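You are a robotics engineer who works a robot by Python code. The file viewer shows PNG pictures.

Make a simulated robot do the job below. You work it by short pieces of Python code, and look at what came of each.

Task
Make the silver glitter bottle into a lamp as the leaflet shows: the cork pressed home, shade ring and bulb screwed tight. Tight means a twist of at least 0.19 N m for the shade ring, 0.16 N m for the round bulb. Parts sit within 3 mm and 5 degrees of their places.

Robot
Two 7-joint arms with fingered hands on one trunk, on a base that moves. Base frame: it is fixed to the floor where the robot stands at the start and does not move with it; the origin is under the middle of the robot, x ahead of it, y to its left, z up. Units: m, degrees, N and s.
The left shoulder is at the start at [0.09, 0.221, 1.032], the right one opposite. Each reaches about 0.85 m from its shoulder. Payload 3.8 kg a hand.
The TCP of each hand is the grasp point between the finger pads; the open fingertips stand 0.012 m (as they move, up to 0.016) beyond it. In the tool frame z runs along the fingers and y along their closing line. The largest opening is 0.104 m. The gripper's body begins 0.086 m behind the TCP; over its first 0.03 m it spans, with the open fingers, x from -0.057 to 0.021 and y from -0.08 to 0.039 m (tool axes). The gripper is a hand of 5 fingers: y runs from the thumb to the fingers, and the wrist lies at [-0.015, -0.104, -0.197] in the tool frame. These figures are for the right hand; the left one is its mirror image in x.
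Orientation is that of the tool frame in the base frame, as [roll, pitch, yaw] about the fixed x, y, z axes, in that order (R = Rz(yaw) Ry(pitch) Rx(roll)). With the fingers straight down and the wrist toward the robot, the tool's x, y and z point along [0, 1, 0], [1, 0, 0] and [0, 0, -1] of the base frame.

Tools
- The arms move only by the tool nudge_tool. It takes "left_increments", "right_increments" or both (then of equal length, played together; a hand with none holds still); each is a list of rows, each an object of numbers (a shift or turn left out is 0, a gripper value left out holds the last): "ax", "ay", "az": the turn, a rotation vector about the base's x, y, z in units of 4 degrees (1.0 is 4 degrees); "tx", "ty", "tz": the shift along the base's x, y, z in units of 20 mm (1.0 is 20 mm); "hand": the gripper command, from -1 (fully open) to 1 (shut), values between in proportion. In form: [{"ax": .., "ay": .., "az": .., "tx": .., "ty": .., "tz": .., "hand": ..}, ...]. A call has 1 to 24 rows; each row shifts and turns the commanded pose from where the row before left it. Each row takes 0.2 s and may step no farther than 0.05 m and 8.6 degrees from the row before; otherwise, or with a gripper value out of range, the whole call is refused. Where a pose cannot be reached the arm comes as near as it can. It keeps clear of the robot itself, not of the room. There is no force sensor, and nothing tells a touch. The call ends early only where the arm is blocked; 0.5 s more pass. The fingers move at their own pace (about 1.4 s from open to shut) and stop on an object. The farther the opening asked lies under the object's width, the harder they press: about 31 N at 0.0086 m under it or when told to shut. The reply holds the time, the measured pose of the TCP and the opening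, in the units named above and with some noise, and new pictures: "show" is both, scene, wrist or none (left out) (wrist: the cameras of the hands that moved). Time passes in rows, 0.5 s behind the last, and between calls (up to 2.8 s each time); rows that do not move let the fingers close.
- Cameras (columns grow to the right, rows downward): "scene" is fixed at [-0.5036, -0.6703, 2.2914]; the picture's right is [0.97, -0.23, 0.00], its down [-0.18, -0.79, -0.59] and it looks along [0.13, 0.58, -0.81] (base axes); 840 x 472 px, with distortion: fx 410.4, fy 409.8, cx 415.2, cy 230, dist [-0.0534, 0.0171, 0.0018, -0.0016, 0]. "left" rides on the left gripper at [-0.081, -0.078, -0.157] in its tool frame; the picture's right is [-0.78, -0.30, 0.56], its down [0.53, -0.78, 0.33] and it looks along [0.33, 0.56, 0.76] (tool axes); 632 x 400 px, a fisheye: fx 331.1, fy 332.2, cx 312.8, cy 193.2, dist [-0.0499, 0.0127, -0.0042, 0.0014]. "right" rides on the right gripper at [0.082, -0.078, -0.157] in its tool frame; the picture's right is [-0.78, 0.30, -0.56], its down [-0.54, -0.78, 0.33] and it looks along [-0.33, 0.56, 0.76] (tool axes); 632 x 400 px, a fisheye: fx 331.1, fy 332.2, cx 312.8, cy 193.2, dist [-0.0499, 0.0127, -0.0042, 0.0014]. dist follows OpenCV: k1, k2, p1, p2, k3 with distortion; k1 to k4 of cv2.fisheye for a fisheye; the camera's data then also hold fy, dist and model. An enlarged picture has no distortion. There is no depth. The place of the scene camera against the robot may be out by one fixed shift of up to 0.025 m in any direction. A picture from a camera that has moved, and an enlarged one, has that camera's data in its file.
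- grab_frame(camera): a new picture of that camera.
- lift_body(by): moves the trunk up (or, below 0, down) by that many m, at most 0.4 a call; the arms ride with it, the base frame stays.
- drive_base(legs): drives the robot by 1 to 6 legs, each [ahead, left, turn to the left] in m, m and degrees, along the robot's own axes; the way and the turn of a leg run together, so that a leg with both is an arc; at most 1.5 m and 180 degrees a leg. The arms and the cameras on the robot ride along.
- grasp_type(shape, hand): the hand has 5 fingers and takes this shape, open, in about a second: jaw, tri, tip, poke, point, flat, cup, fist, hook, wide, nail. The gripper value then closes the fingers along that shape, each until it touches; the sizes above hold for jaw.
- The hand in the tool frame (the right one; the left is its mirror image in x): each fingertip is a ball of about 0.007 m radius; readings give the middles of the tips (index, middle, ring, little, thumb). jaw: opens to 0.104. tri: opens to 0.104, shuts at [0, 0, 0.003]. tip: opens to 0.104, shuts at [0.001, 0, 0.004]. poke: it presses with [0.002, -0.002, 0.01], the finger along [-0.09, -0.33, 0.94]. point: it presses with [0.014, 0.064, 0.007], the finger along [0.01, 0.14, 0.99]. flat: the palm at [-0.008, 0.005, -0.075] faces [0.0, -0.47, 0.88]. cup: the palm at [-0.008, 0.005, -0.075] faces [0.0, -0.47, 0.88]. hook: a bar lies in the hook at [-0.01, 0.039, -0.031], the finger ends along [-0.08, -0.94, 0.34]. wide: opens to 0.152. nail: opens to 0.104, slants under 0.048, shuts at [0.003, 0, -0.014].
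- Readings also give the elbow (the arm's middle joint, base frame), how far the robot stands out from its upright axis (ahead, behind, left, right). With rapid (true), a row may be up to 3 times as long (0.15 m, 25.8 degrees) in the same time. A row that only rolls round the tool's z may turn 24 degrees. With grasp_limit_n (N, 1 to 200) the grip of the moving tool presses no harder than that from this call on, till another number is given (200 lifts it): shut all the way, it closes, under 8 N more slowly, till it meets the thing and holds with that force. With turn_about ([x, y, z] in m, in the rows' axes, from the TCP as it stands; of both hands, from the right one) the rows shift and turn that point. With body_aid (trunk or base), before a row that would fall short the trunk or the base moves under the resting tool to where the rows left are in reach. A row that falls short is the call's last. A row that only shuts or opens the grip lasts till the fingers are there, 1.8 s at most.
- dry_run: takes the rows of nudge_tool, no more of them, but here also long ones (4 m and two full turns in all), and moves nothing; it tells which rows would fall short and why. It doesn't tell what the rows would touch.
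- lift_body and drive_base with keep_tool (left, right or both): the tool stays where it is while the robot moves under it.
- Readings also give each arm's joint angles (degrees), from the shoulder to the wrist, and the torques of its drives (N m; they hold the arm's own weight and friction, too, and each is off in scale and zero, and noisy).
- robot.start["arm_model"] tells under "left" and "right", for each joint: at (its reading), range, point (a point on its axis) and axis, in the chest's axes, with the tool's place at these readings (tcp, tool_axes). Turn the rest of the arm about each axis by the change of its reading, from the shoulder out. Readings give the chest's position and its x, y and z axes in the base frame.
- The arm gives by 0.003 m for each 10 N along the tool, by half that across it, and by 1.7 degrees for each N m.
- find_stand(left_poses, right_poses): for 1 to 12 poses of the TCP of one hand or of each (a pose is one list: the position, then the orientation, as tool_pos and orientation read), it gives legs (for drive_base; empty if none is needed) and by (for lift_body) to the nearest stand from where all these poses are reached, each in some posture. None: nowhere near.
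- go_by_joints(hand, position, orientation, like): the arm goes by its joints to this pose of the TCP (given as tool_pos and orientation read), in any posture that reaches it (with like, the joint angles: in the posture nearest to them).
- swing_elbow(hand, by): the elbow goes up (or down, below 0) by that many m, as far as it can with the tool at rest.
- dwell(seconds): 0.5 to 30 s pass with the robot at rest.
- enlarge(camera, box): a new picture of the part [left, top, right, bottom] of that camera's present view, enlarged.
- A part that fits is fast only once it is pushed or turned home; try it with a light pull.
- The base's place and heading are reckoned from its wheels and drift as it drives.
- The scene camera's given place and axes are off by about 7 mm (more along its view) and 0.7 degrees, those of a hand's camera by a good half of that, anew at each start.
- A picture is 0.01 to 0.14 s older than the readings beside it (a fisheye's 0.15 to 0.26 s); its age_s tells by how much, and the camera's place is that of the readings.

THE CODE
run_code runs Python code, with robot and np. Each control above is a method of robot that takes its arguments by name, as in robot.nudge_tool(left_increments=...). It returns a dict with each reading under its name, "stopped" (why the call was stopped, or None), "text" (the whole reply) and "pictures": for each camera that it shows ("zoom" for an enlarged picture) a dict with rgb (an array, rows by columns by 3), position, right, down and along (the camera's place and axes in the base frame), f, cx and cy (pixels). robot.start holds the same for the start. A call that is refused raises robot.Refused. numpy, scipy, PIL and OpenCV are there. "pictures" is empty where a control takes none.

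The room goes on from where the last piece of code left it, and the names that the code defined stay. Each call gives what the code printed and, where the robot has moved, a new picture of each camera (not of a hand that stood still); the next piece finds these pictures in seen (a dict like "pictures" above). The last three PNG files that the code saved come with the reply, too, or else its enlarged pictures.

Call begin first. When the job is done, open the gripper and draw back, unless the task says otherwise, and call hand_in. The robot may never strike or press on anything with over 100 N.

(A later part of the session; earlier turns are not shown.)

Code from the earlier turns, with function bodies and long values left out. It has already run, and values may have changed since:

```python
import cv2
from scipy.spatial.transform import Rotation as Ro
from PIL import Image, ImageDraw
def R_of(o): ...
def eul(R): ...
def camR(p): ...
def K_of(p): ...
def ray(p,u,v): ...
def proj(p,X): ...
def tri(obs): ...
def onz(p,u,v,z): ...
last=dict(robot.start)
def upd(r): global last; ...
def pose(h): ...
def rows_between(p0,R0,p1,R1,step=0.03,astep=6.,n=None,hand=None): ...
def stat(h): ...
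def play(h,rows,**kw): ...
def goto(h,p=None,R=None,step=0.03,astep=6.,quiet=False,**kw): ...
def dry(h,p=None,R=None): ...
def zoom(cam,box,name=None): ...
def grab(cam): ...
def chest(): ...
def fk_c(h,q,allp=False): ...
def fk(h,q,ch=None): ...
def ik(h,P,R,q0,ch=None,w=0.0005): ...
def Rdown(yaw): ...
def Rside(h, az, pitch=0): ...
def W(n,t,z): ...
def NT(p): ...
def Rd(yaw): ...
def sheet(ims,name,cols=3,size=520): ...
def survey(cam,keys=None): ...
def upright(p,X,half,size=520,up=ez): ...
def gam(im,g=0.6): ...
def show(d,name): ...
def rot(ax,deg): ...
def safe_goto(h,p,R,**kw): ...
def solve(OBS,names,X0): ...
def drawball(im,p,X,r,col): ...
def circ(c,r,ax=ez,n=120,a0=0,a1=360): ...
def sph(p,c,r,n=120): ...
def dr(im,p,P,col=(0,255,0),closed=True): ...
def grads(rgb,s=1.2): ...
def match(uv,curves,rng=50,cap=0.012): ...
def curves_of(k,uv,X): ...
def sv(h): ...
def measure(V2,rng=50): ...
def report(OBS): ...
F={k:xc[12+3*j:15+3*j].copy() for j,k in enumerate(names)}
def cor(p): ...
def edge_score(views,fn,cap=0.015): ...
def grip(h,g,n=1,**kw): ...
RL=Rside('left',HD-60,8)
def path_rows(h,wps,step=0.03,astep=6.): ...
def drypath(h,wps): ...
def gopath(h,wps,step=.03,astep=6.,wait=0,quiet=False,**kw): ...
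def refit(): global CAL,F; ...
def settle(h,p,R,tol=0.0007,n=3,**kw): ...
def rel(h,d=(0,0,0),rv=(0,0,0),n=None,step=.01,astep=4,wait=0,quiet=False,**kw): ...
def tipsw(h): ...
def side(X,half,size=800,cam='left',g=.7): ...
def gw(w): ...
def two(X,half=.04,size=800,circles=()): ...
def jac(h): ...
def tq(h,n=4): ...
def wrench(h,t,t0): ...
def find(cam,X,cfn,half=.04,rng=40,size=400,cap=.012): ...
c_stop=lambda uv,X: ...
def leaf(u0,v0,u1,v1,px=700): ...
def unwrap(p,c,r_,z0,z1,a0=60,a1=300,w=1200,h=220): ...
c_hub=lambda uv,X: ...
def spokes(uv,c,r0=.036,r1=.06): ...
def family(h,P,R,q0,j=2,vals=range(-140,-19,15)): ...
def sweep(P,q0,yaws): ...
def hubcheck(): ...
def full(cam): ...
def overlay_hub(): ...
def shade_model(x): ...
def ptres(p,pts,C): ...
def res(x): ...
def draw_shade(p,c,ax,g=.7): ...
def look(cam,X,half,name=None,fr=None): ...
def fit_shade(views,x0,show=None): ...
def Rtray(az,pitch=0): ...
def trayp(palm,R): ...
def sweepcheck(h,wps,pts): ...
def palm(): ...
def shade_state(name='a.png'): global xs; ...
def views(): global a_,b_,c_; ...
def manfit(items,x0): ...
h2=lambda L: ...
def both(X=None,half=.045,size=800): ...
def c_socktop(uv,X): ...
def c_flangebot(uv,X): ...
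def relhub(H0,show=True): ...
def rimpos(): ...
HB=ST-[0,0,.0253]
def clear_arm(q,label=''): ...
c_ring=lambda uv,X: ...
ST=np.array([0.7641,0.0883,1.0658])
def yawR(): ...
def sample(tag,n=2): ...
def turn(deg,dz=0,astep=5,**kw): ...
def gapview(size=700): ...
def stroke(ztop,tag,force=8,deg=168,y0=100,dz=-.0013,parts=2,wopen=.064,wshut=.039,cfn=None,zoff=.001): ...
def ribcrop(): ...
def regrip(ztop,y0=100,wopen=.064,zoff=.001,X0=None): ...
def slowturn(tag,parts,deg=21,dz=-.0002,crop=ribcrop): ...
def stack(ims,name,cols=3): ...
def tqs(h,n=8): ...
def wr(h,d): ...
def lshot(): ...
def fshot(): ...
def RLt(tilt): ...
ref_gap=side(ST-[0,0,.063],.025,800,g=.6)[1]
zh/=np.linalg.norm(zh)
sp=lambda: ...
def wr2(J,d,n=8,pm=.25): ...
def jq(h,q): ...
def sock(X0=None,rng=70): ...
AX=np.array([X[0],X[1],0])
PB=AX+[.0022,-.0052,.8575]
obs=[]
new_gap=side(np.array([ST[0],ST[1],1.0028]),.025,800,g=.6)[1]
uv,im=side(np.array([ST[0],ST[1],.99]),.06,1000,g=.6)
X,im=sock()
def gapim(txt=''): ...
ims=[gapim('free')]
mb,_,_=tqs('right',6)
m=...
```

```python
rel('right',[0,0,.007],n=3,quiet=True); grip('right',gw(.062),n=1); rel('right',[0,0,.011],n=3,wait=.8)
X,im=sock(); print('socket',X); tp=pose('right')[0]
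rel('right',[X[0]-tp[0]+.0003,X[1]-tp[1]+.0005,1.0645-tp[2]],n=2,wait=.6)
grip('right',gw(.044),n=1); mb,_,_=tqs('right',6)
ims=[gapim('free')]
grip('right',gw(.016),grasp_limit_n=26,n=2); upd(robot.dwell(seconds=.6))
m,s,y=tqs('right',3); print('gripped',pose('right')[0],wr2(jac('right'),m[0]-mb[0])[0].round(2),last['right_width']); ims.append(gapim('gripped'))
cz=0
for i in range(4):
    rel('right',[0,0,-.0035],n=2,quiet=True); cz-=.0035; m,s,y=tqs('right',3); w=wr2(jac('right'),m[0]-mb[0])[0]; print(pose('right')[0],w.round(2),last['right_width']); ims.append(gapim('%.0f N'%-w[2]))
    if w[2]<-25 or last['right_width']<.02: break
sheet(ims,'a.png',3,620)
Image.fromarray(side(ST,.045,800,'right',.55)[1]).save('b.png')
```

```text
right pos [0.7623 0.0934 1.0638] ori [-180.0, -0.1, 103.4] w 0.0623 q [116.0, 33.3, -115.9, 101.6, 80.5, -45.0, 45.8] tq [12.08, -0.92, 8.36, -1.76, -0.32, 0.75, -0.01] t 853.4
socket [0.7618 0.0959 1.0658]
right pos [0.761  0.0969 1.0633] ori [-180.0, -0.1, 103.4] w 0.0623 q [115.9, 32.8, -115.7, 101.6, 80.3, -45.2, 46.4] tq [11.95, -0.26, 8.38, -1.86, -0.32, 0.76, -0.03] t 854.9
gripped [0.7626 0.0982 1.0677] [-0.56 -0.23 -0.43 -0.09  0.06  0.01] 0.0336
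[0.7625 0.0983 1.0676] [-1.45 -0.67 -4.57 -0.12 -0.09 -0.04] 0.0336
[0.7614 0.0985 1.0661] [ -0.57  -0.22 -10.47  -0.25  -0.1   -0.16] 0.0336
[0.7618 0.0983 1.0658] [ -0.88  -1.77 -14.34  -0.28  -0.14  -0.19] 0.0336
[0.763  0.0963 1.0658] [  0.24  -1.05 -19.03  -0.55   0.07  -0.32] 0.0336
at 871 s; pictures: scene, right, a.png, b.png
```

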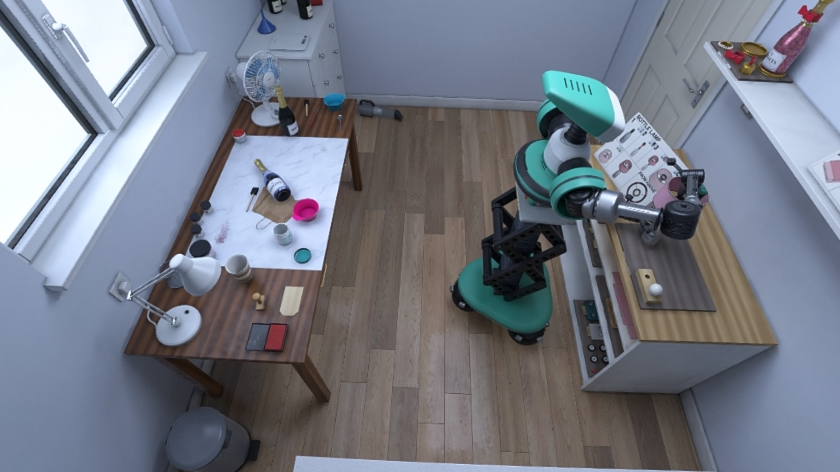

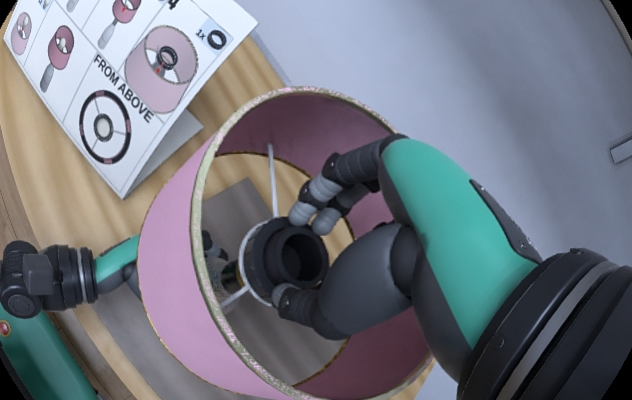

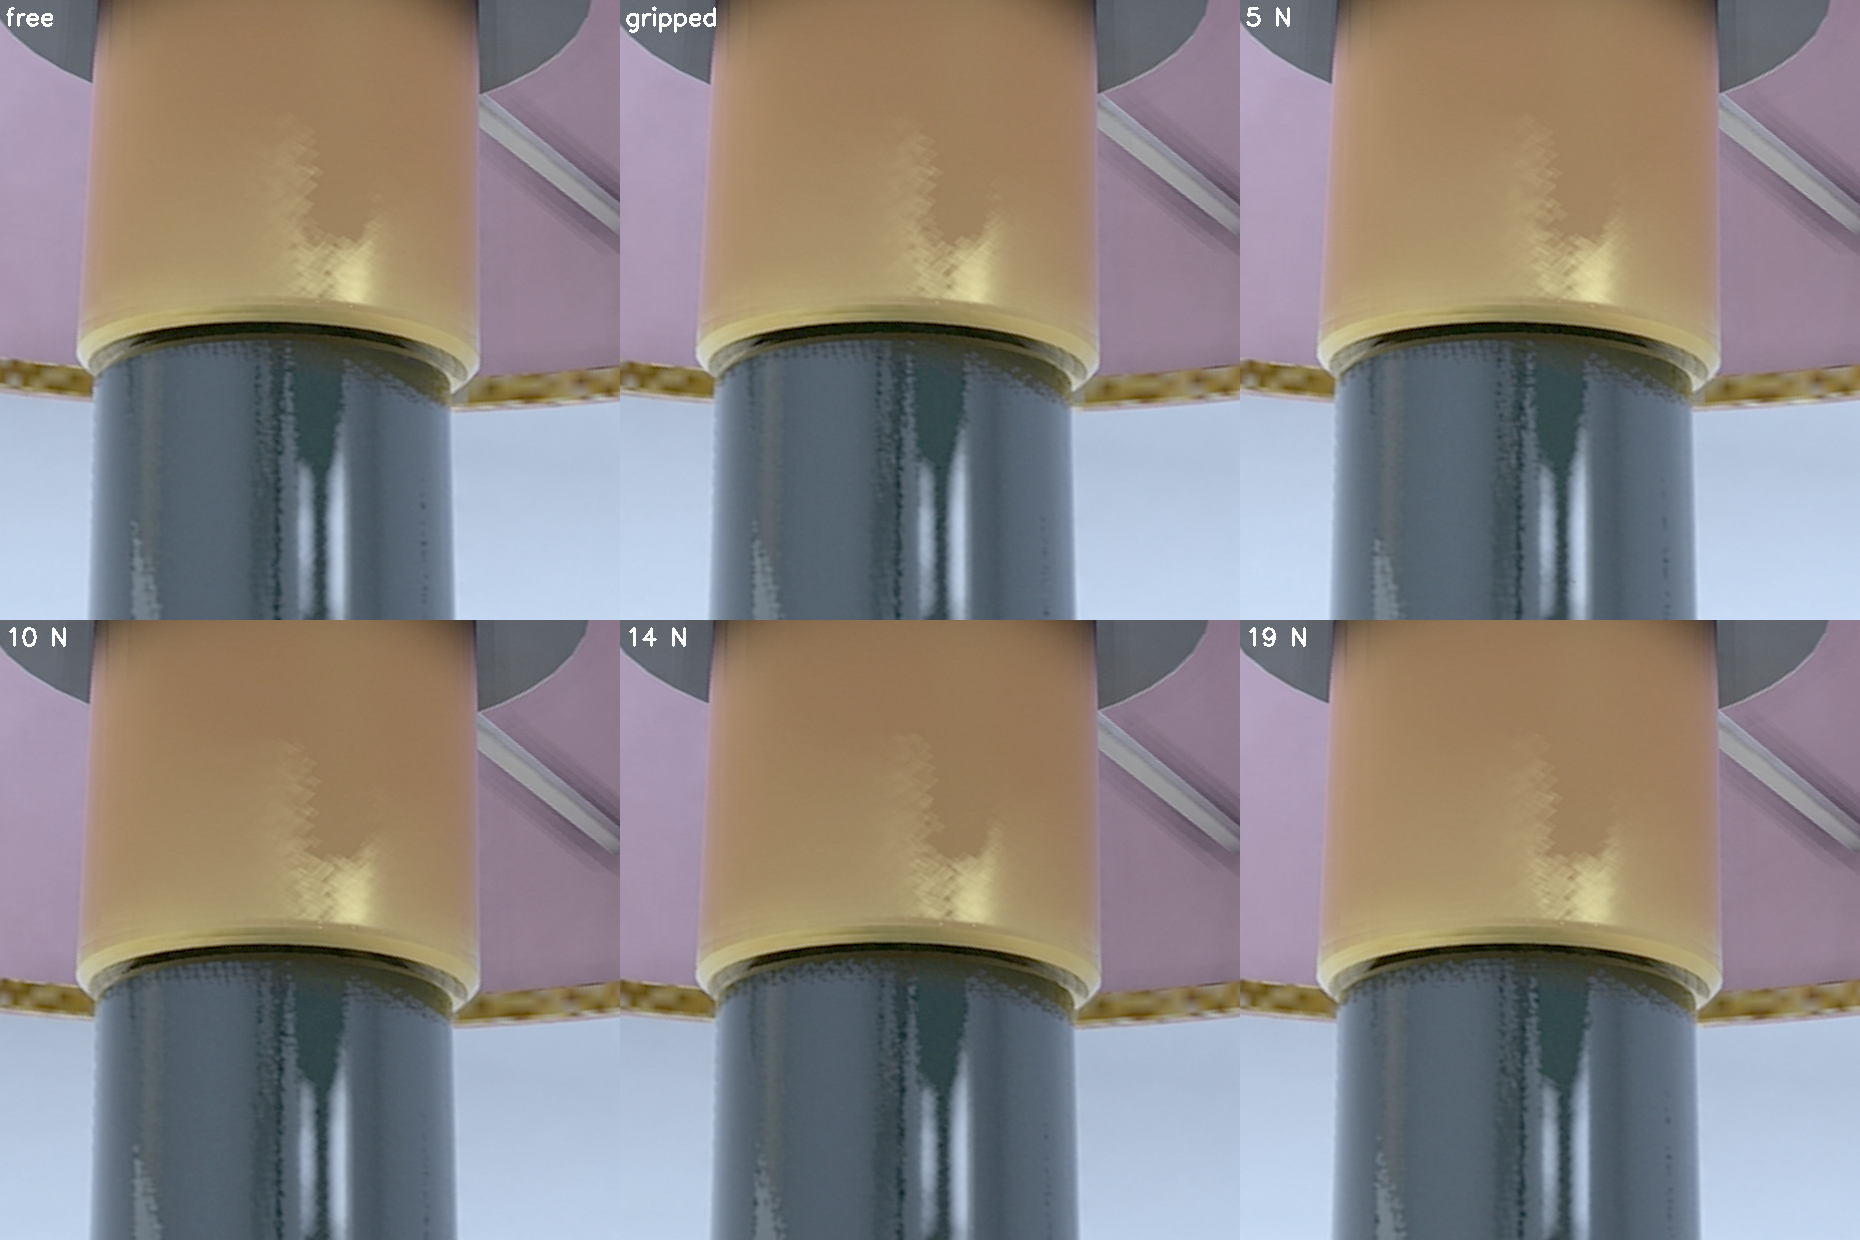

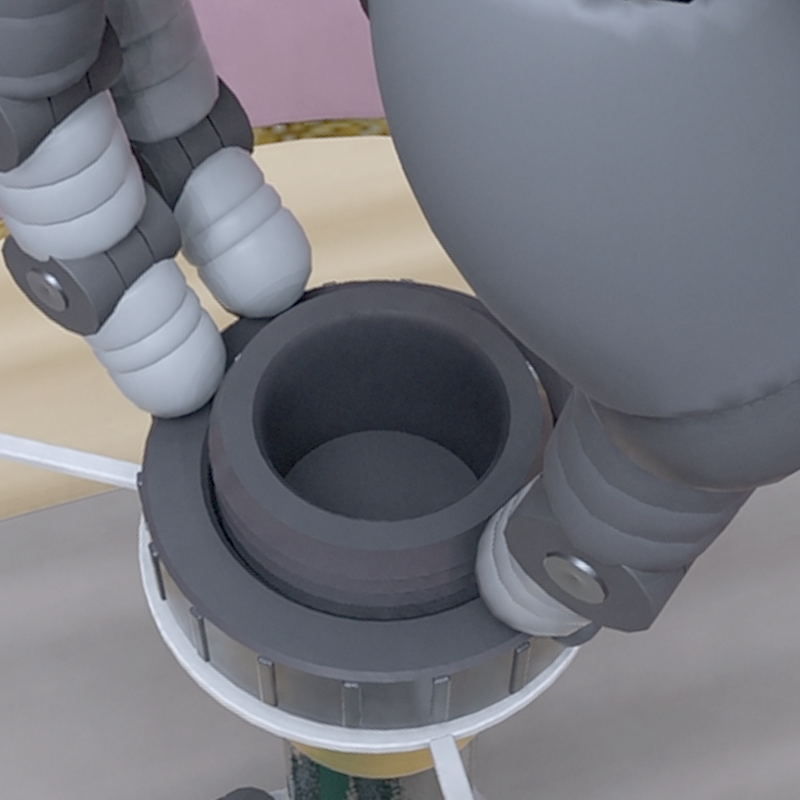

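```python
ims=[]
for i in range(4):
    rel('right',[0,0,-.003],n=2,quiet=True); cz-=.003; m,s,y=tqs('right',3); w=wr2(jac('right'),m[0]-mb[0])[0]; print(pose('right')[0],w.round(2),last['right_width']); ims.append(gapim('%.0f N'%-w[2]))
    if w[2]<-31 or last['right_width']<.025: break
rel('right',[0,0,-cz-.002],step=.004,quiet=True); m,s,y=tqs('right',3); print(pose('right')[0],wr2(jac('right'),m[0]-mb[0])[0].round(2))
grip('right',gw(.056),n=1); rel('right',[0,0,.006],n=2,wait=.8)
ims.append(gapim('free')); sheet(ims,'a.png',3,620)
new_gap=side(np.array([.7640,.0945,1.0028]),.025,800,g=.6)[1]
sheet([ref_gap,new_gap],'b.png',2,800)
X,im=sock(); print('socket',X)
```

```text
[0.7633 0.0966 1.0655] [ -0.85  -2.24 -23.46  -0.49  -0.25  -0.4 ] 0.034
[0.7623 0.0997 1.0657] [ -0.53  -1.74 -28.    -0.68  -0.08  -0.42] 0.0345
[0.7623 0.1001 1.0655] [  1.15  -0.14 -32.71  -0.92   0.22  -0.47] 0.0344
[0.7612 0.0975 1.0664] [-1.43 -1.16 -0.77 -0.29  0.28 -0.13]
right pos [0.7592 0.0966 1.0668] ori [-180.0, -0.1, 103.4] w 0.0564 q [116.2, 32.9, -115.5, 101.7, 80.6, -45.4, 46.2] tq [11.7, -0.55, 8.5, -1.53, -0.3, 0.73, -0.05] t 883.3
socket [0.762  0.0973 1.0658]
at 883 s; pictures: scene, right, a.png, b.png
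```

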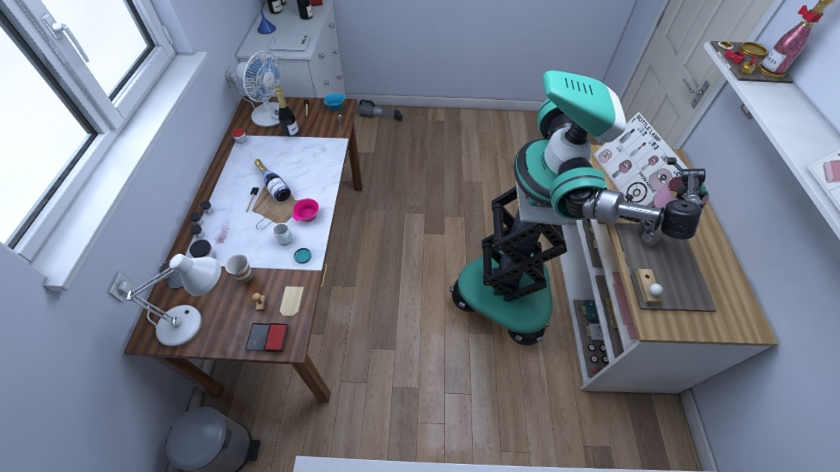

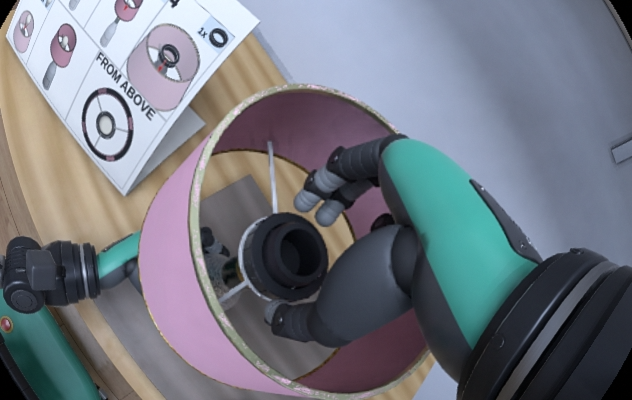

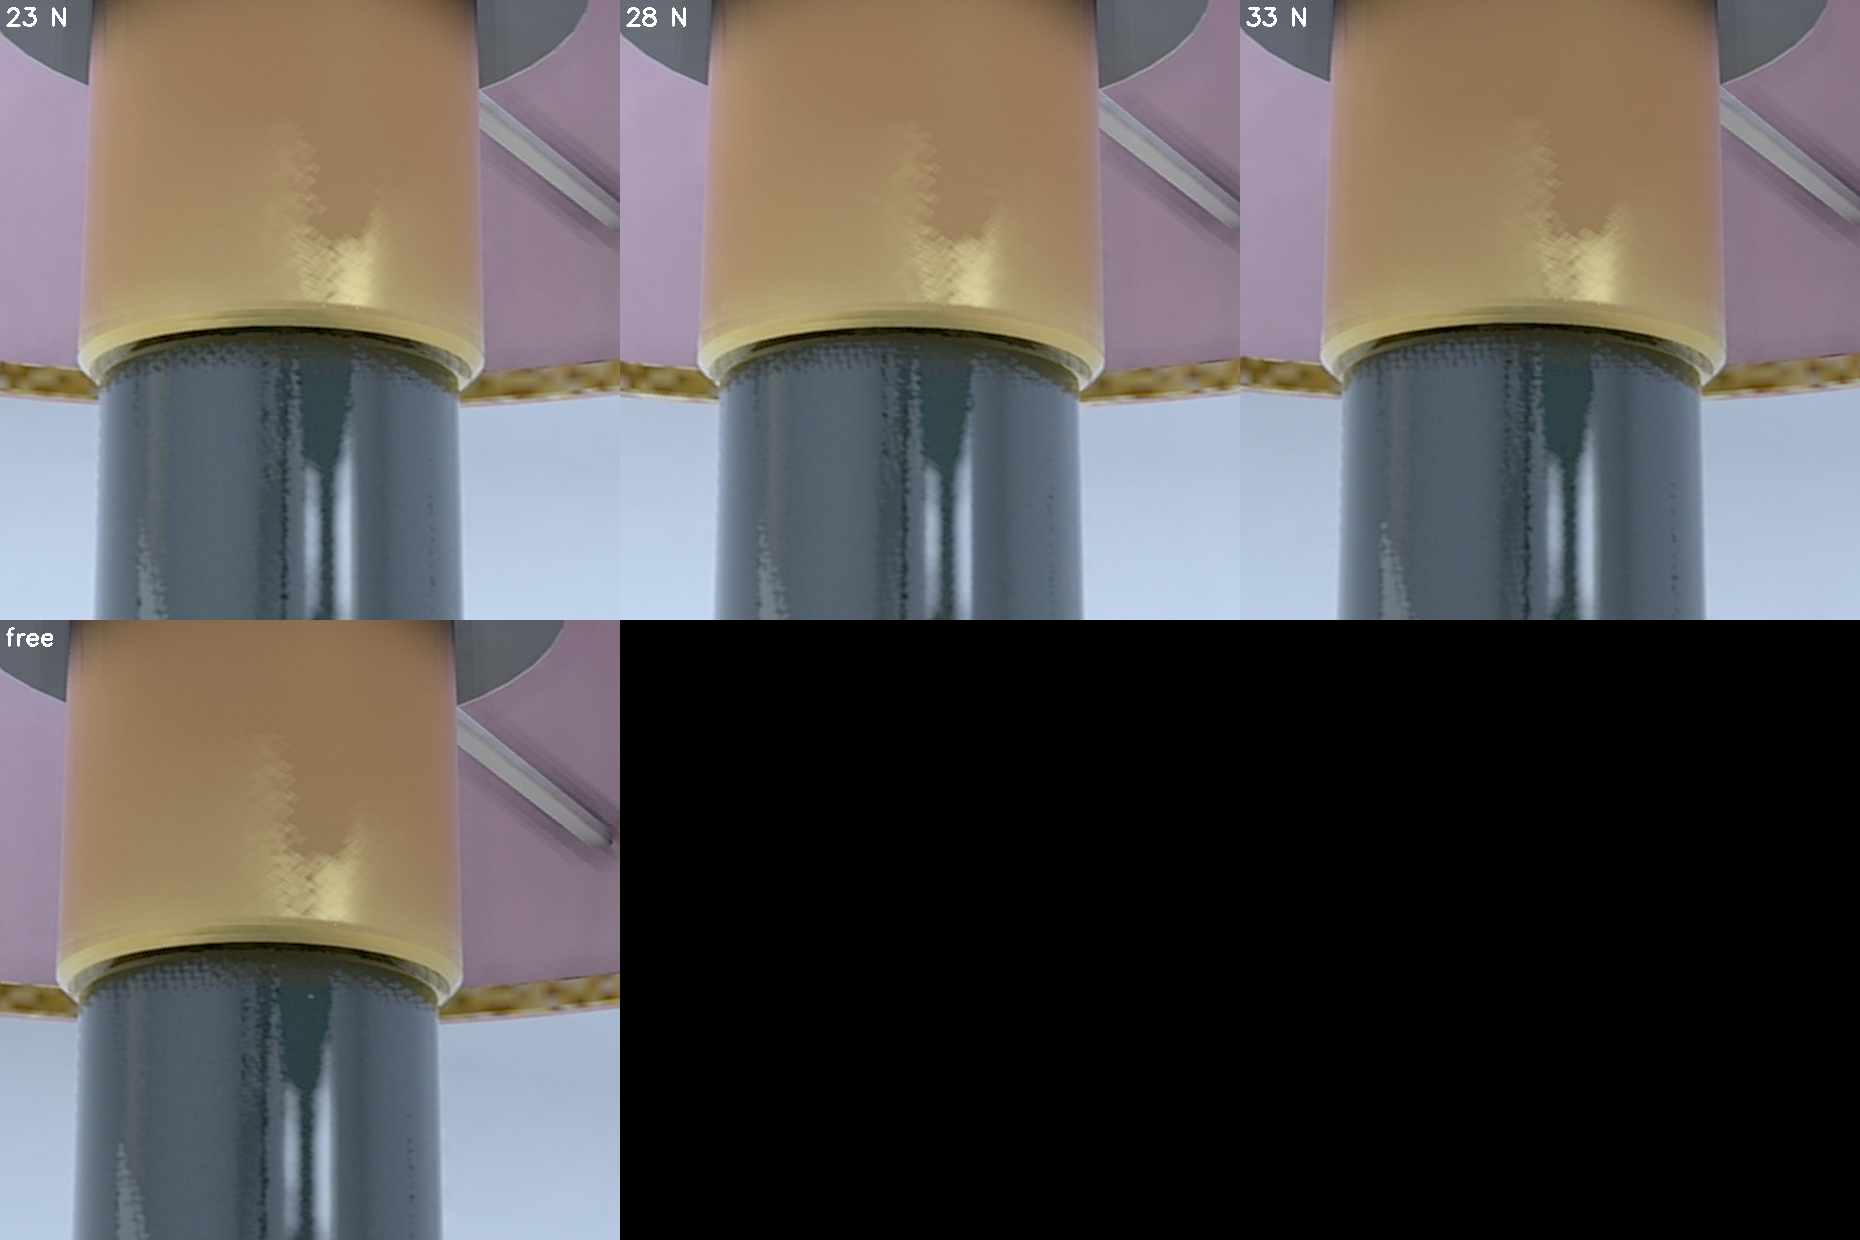

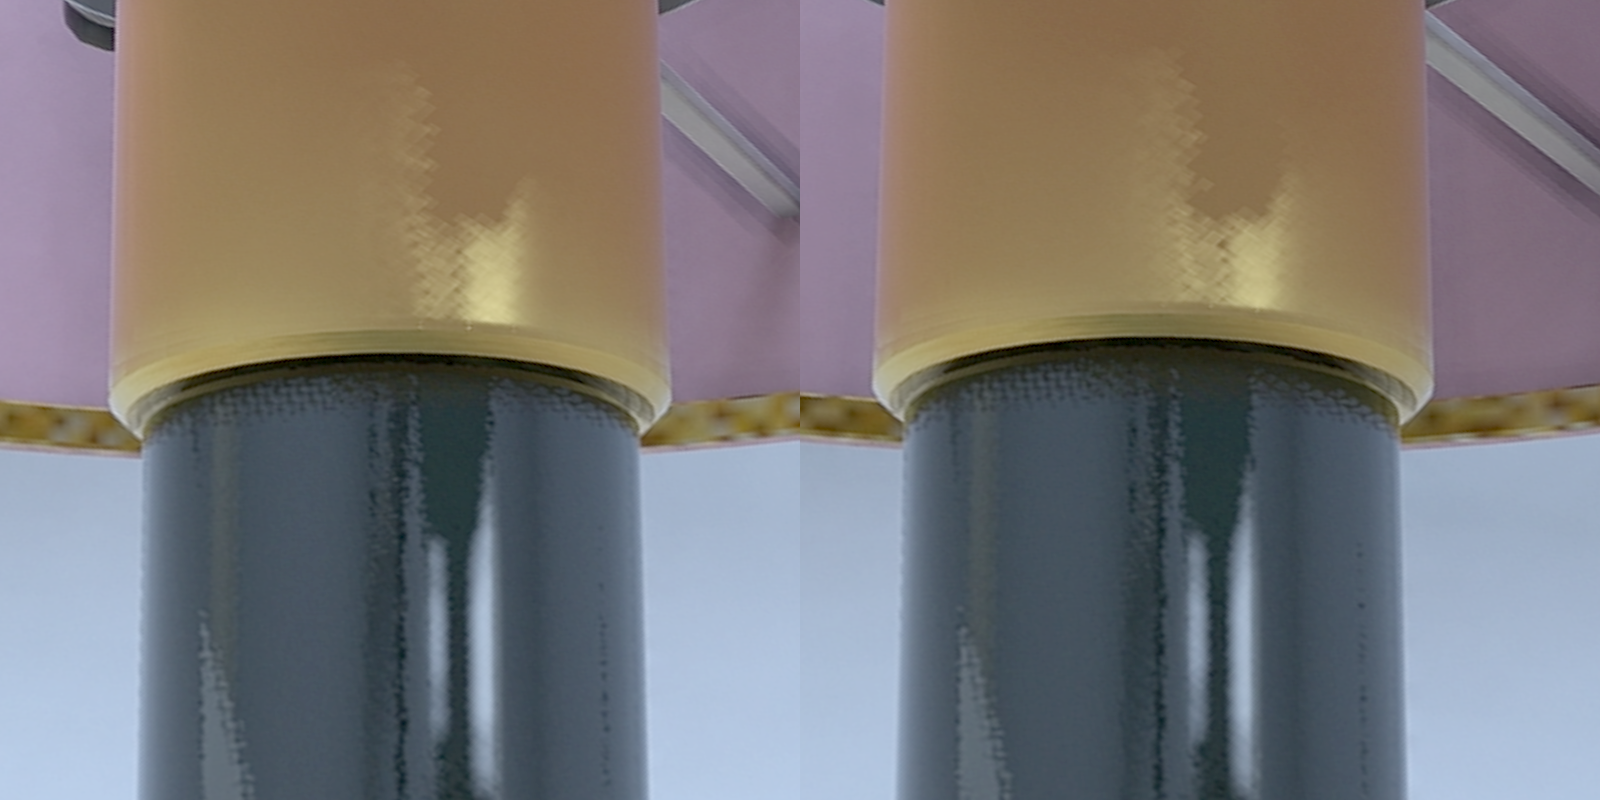

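```python
ST[:2]=X[:2]; HB[:2]=X[:2]
rel('right',[0,0,.11],step=.015,wait=.5)
print(NT(F['bulb']),NT(ST))
Bu=F['bulb'].copy()
for yy in (0,30,60,90,-30):
    print(yy,drypath('right',[(np.r_[Bu[:2],1.18],Rd(yy)),(Bu+[0,0,.003],Rd(yy))])[:300])
z=look('scene',Bu-[0,0,.02],.1,'sc.png')
```

```text
right pos [0.7609 0.0968 1.1785] ori [-180.0, -0.1, 103.4] w 0.0564 q [123.4, 33.4, -107.2, 97.0, 94.4, -56.3, 36.2] tq [11.7, -0.72, 8.52, -2.18, -0.32, 0.9, -0.04] t 885.8
[0.636  0.0239 0.8303] [0.7035 0.3085 1.0658]
0 every row is in reach
right fingertips at the last pose, as now bent (base frame): [[0.653, -0.158, 0.829], [0.648, -0.175, 0.829], [0.604, -0.179, 0.888], [0.6, -0.189, 0.895], [0.583, -0.146, 0.83]]
30 every row is in reach
right fingertips at the last pose, as now bent (base frame): [[0.649, -0.14, 0.829], [0.653, -0.157, 0.829], [0.616, -0.182, 0.888], [0.618, -0.193, 0.895], [0.582, -0.165, 0.83]]
60 every row is in reach
right fingertips at the last pose, as now bent (base frame): [[0.636, -0.126, 0.829], [0.649, -0.139, 0.829], [0.629, -0.179, 0.888], [0.636, -0.188, 0.895], [0.591, -0.181, 0.83]]
90 every row is in reach
right fingertips at the last pose, as now bent (base frame): [[0.619, -0.121, 0.829], [0.636, -0.126, 0.829], [0.639, -0.17, 0.888], [0.65, -0.174, 0.895], [0.607, -0.191, 0.83]]
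-30 every row is in reach
right fingertips at the last pose, as now bent (base frame): [[0.648, -0.176, 0.829], [0.635, -0.188, 0.829], [0.595, -0.169, 0.888], [0.586, -0.176, 0.895], [0.592, -0.131, 0.83]]
at 886 s; pictures: scene, right, sc.png
```

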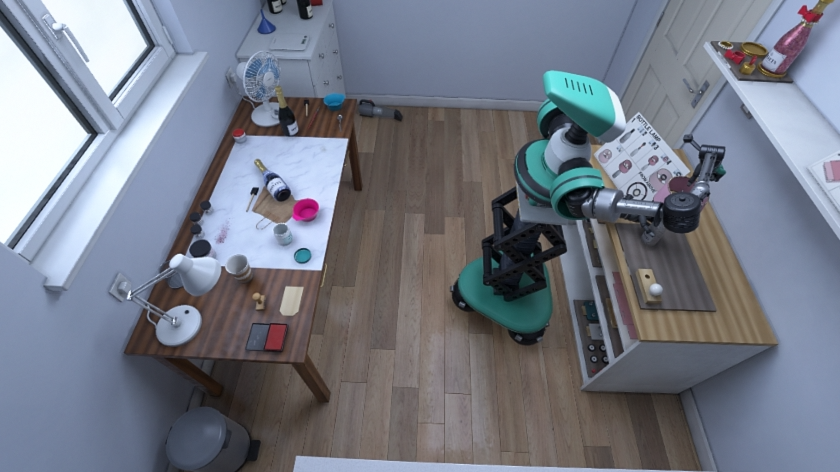

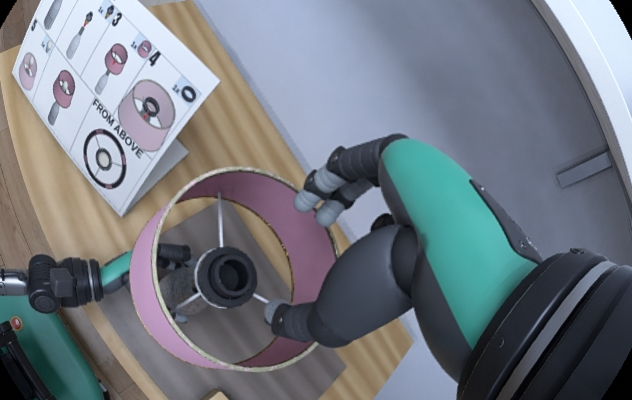

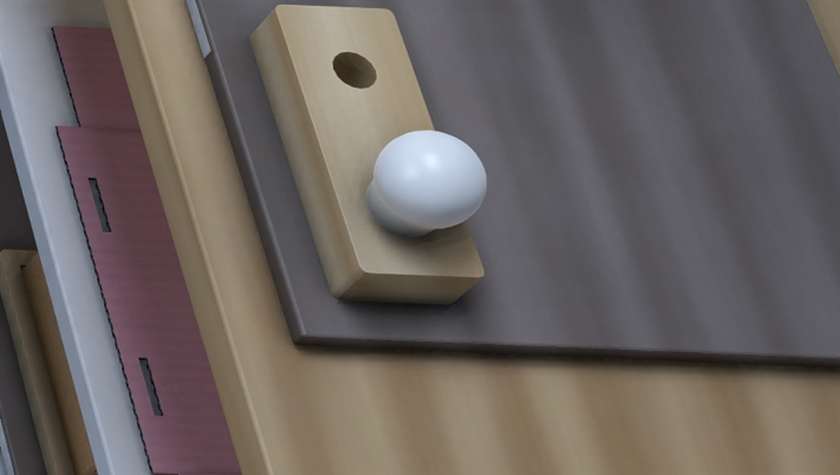

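```python
p=zoom('right',[5,0,225,220]); Image.fromarray(cv2.resize(gam(p['rgb'],.9),None,fx=1.6,fy=1.6,interpolation=cv2.INTER_CUBIC)).save('b.png')
gopath('right',[(np.r_[Bu[:2],1.18],Rd(20)),(np.r_[Bu[:2],.90],Rd(20))],step=.025,wait=.8)
clear_arm(last['right_joint angles'])
c_bulb=lambda uv,X: sph(uv,X,.0231)
obs=[];ims=[]
for yy in (20,70,-30):
    turn(yy-yawR(),astep=7); upd(robot.dwell(seconds=.8)); o,im=find('right',Bu,c_bulb,half=.05,size=600,rng=40); obs.append(o); ims.append(im); print(yy,onz(*o,Bu[2]))
print(tri(obs)); sheet(ims,'a.png',3,600)
```

```text
right pos [ 0.6183 -0.1567  0.9006] ori [-179.9, 0.1, 93.7] w 0.0564 q [97.9, 78.1, -122.2, 111.2, 62.4, -29.7, 27.8] tq [8.14, -0.71, 8.24, 0.78, -0.14, 0.91, -0.05] t 891.9
 [  98.   78. -122.  111.   62.  -30.   28.] elbow [ 0.2875 -0.1698  1.2434] to shade: forearm axis 0.280 wrist 0.280 cam 0.198
code18:20: RuntimeWarning: invalid value encountered in divide
  q=proj(uv,C); tg=np.roll(q,-1,0)-np.roll(q,1,0); tg/=np.linalg.norm(tg,axis=1)[:,None]; P.append(q);N.append(np.c_[tg[:,1],-tg[:,0]])
20 [ 0.6277 -0.1567  0.8303]
70 [ 0.624  -0.1485  0.8303]
-30 [ 0.6239 -0.165   0.8303]
(array([ 0.6204, -0.1523,  0.8472]), [0.0011, 0.0049, 0.0049])
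at 900 s; pictures: scene, right, b.png, a.png
```

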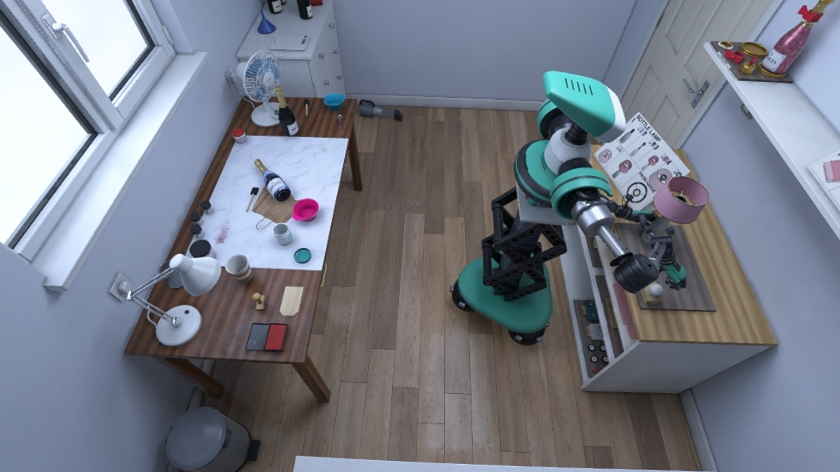

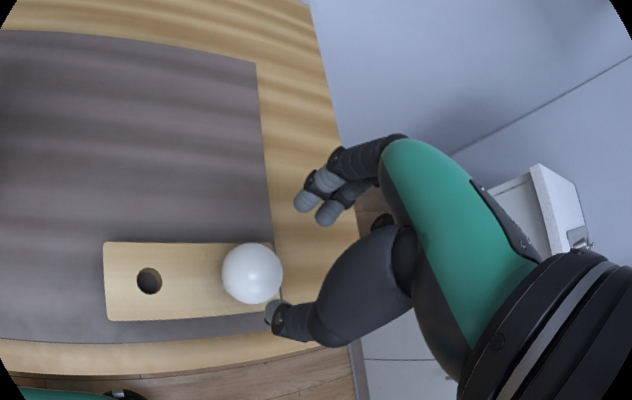

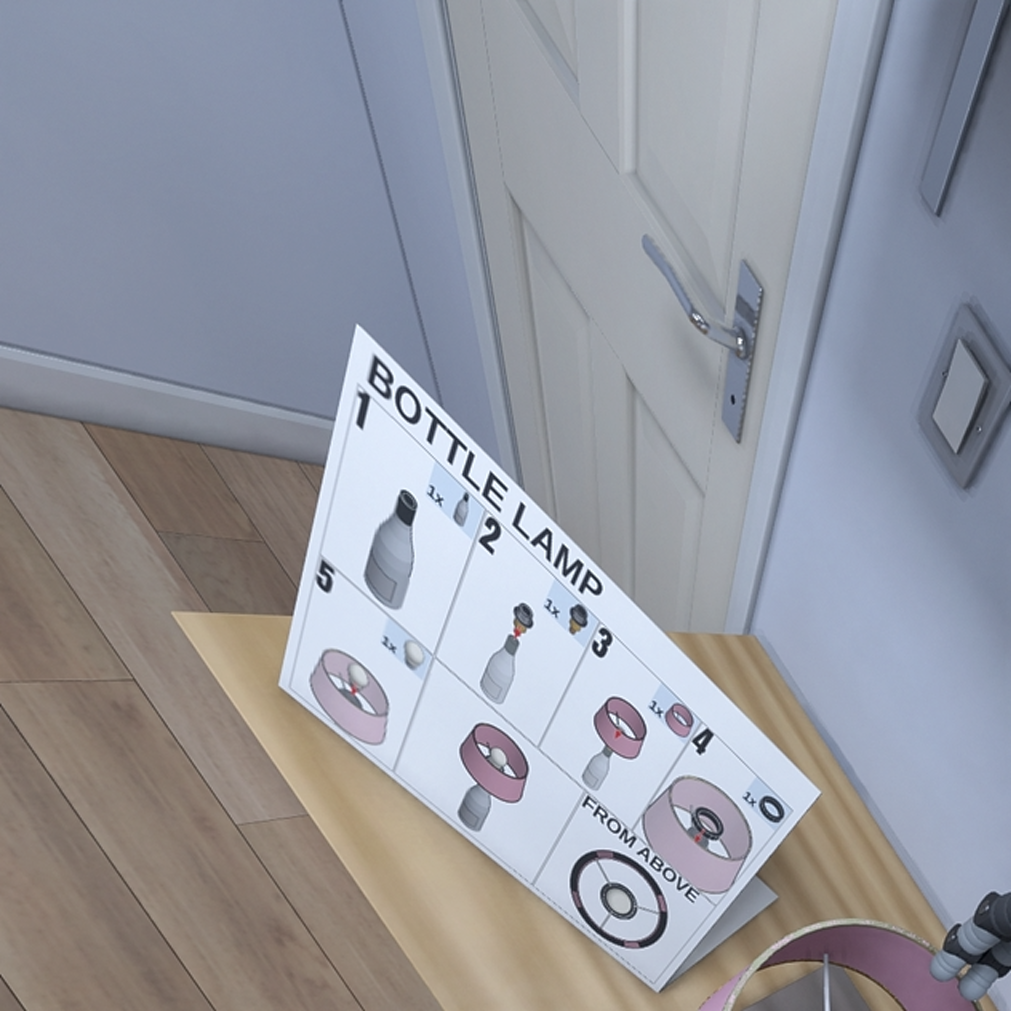

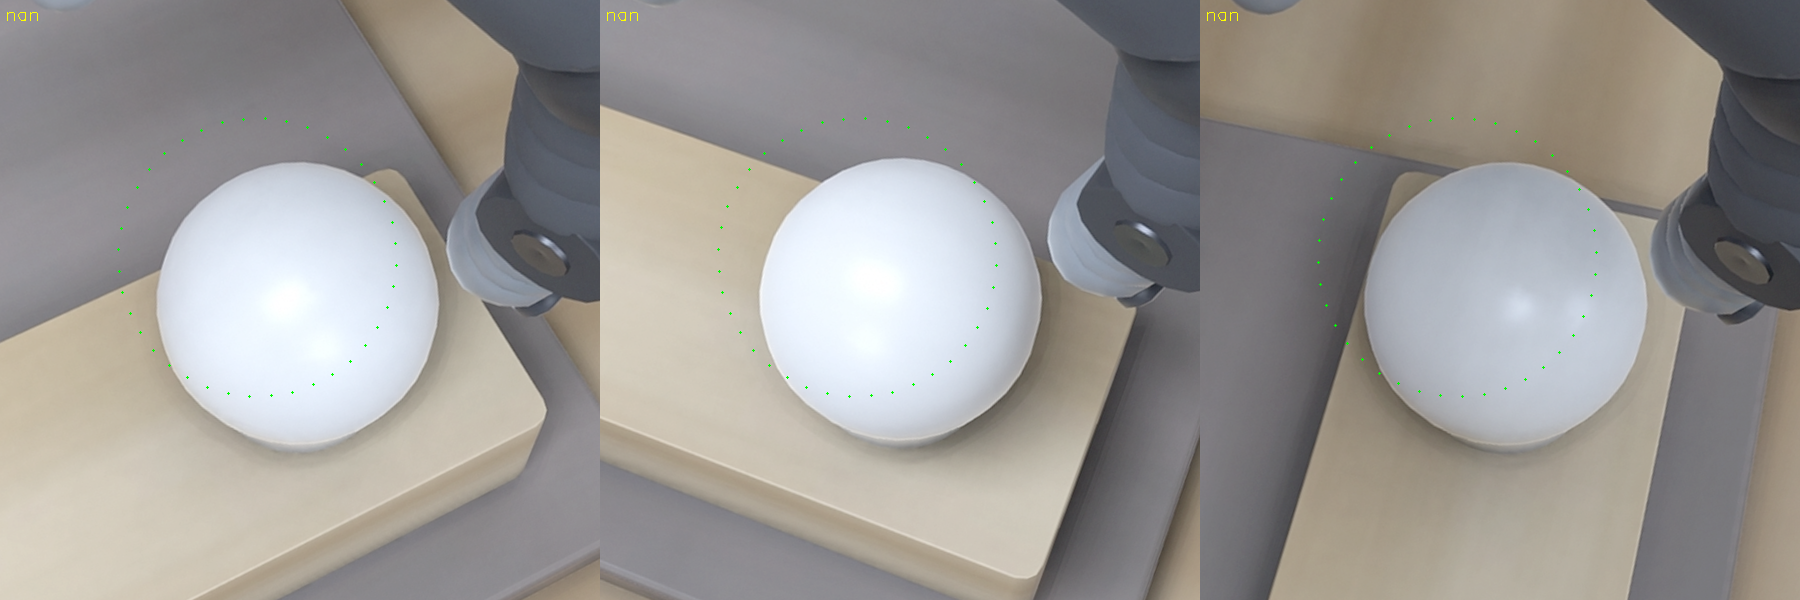

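```python
c_bulb=lambda uv,X: [sph(uv,X,.0234)]
ob2=[]
for (uv,_,_) in obs:
    s_,sc_,P=match(uv,c_bulb(uv,Bu),20,.012); u=proj(uv,Bu)[0]+s_; ob2.append((uv,u[0],u[1])); print(s_,sc_)
Xb,e=tri(ob2); print(Xb,e)
z=look('left',Xb-[0,0,.015],.06); 
if z is not None:
    uv,im=side(Xb-[0,0,.015],.06,700); Image.fromarray(im).save('a.png')
```

```text
[-2.75  3.5 ] 0.9968534336018958
[ 0.25 -0.75] 0.9980279334931692
[5.25 3.75] 0.9930021466743637
[ 0.6166 -0.1562  0.8304] [0.0003, 0.0007, 0.0006]
at 900 s; pictures: none, as the robot has not moved
```

```python
grip('right',gw(.066),n=1)
gopath('right',[(Xb+[0,0,.04],Rd(30)),(Xb+[0,0,.012],Rd(30))],step=.012,wait=.8)
o,im=find('right',Xb,c_bulb,half=.05,size=600,rng=30); X=onz(*o,Xb[2]); tp=pose('right')[0]; print(X,tp)
X=(X+Xb)/2; rel('right',np.r_[X[:2]-tp[:2],X[2]+.0022-tp[2]],n=3,wait=.8)
o,im=find('right',Xb,c_bulb,half=.05,size=800,rng=30); X=onz(*o,Xb[2]); print(X-pose('right')[0]); print(tipsw('right')-X)
Image.fromarray(im).save('a.png')
```

```text
right pos [ 0.6163 -0.1568  0.8399] ori [-179.5, 0.1, 103.4] w 0.0651 q [90.5, 72.1, -123.9, 101.8, 75.0, -18.7, 7.8] tq [8.61, 0.5, 7.69, 0.87, -0.05, 1.05, -0.03] t 904.5
[ 0.6157 -0.1562  0.8304] [ 0.6163 -0.1568  0.8399]
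right pos [ 0.6164 -0.153   0.8335] ori [-179.5, 0.1, 103.4] w 0.0651 q [89.4, 71.5, -123.8, 101.4, 73.1, -17.8, 9.7] tq [8.7, 0.72, 7.46, 0.89, -0.01, 1.02, -0.02] t 906.2
[ 0.0005 -0.0028 -0.0031]
[[ 0.0359  0.0199 -0.0018]
 [ 0.04    0.0039 -0.0013]
 [-0.0016 -0.0231  0.0589]
 [-0.0001 -0.0342  0.0648]
 [-0.041  -0.007   0.0003]]
at 906 s; pictures: scene, right, a.png
```

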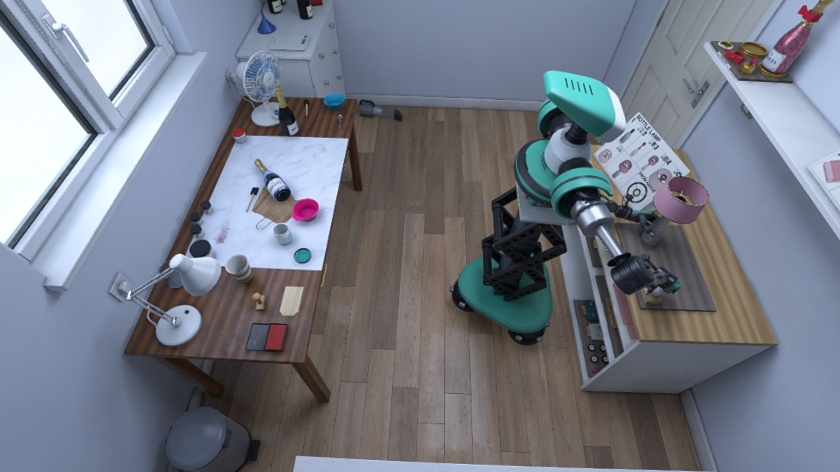

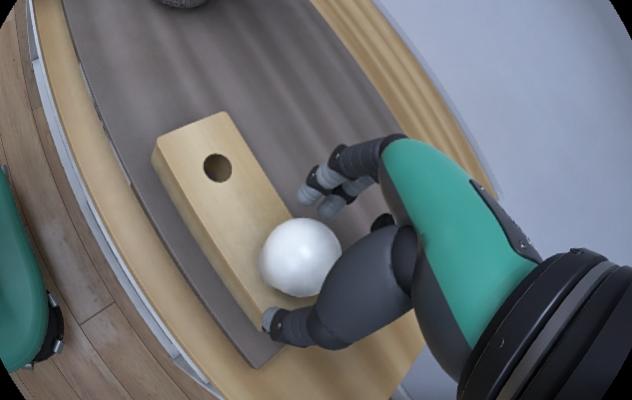

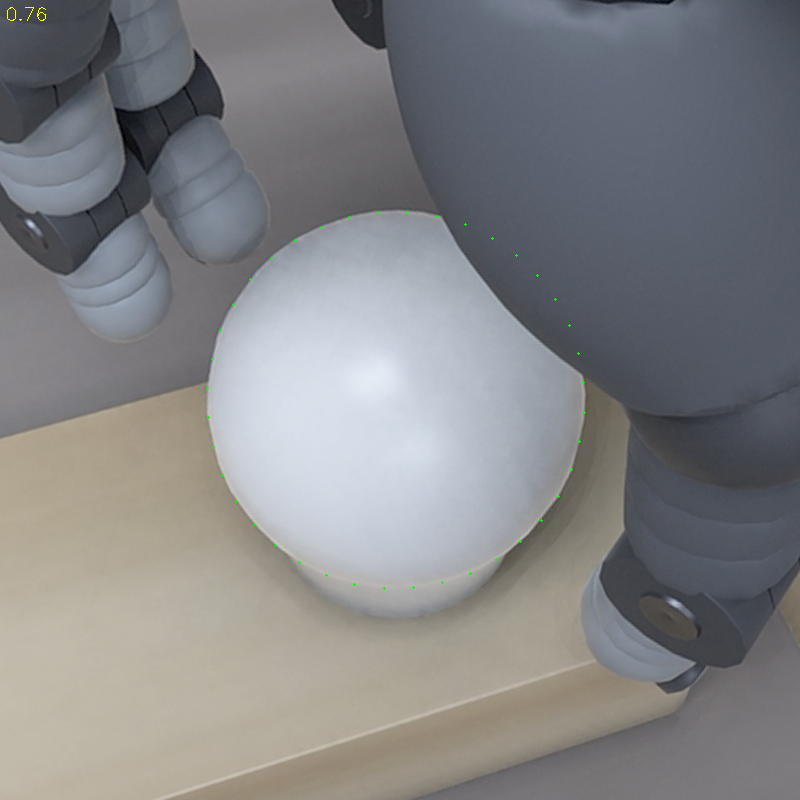

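```python
tp,tR=pose('right'); rv=Ro.from_matrix(Rd(30)@tR.T).as_rotvec(degrees=True)
rel('right',[.0005,-.0018,-.001],rv,n=2,wait=.8)
o,im=find('right',Xb,c_bulb,half=.05,size=800,rng=30); X=onz(*o,Xb[2]); print(X-pose('right')[0])
mb,_,_=tqs('right',3)
grip('right',gw(.033),grasp_limit_n=7,n=2); upd(robot.dwell(seconds=.7)); stat('right')
o,im1=find('right',Xb,c_bulb,half=.05,size=800,rng=30); X=onz(*o,Xb[2]); tp,tR=pose('right'); print(X,tR.T@(X-tp)); print(tipsw('right')-X)
for dz in (.005,.01,.015):
    rel('right',[0,0,dz],step=.004,quiet=True); m,_,_=tqs('right',2); print(pose('right')[0],wr2(jac('right'),m[0]-mb[0])[0].round(2),last['right_width'])
z=look('scene',Bu-[0,0,.01],.1,'sc.png')
im2=side(pose('right')[0]-[0,0,.01],.05,800,'right',.65)[1]; sheet([im1,im2],'a.png',2,800)
```

```text
right pos [ 0.6166 -0.1564  0.8312] ori [179.8, -0.1, 104.1] w 0.0651 q [89.2, 71.3, -124.2, 100.4, 76.4, -16.4, 6.0] tq [8.51, 0.99, 7.62, 1.01, -0.01, 1.01, 0.0] t 907.8
[-0.0003  0.0004 -0.0008]
right pos [ 0.6166 -0.1564  0.8311] ori [179.8, -0.1, 104.1] w 0.039 q [89.2, 71.3, -124.2, 100.4, 76.4, -16.4, 6.0] tq [8.39, 0.37, 7.8, 0.91, -0.01, 1.06, -0.03] t 911.5
[ 0.6174 -0.1559  0.8304] [0.0003 0.0009 0.0007]
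[[ 0.0233  0.0136 -0.0033]
 [ 0.0281 -0.0029 -0.0029]
 [-0.0006 -0.0261  0.0646]
 [ 0.0025 -0.0385  0.0714]
 [-0.0268 -0.0074 -0.0019]]
[ 0.6167 -0.1565  0.8342] [ 1.69  0.23 -0.62 -0.01  0.24  0.03] 0.039
[ 0.6166 -0.157   0.8461] [ 1.7   0.58 -0.3  -0.06  0.13 -0.02] 0.0386
[ 0.6174 -0.1574  0.8626] [ 3.48  0.35 -1.05 -0.02  0.51  0.07] 0.0382
at 917 s; pictures: scene, right, sc.png, a.png
```

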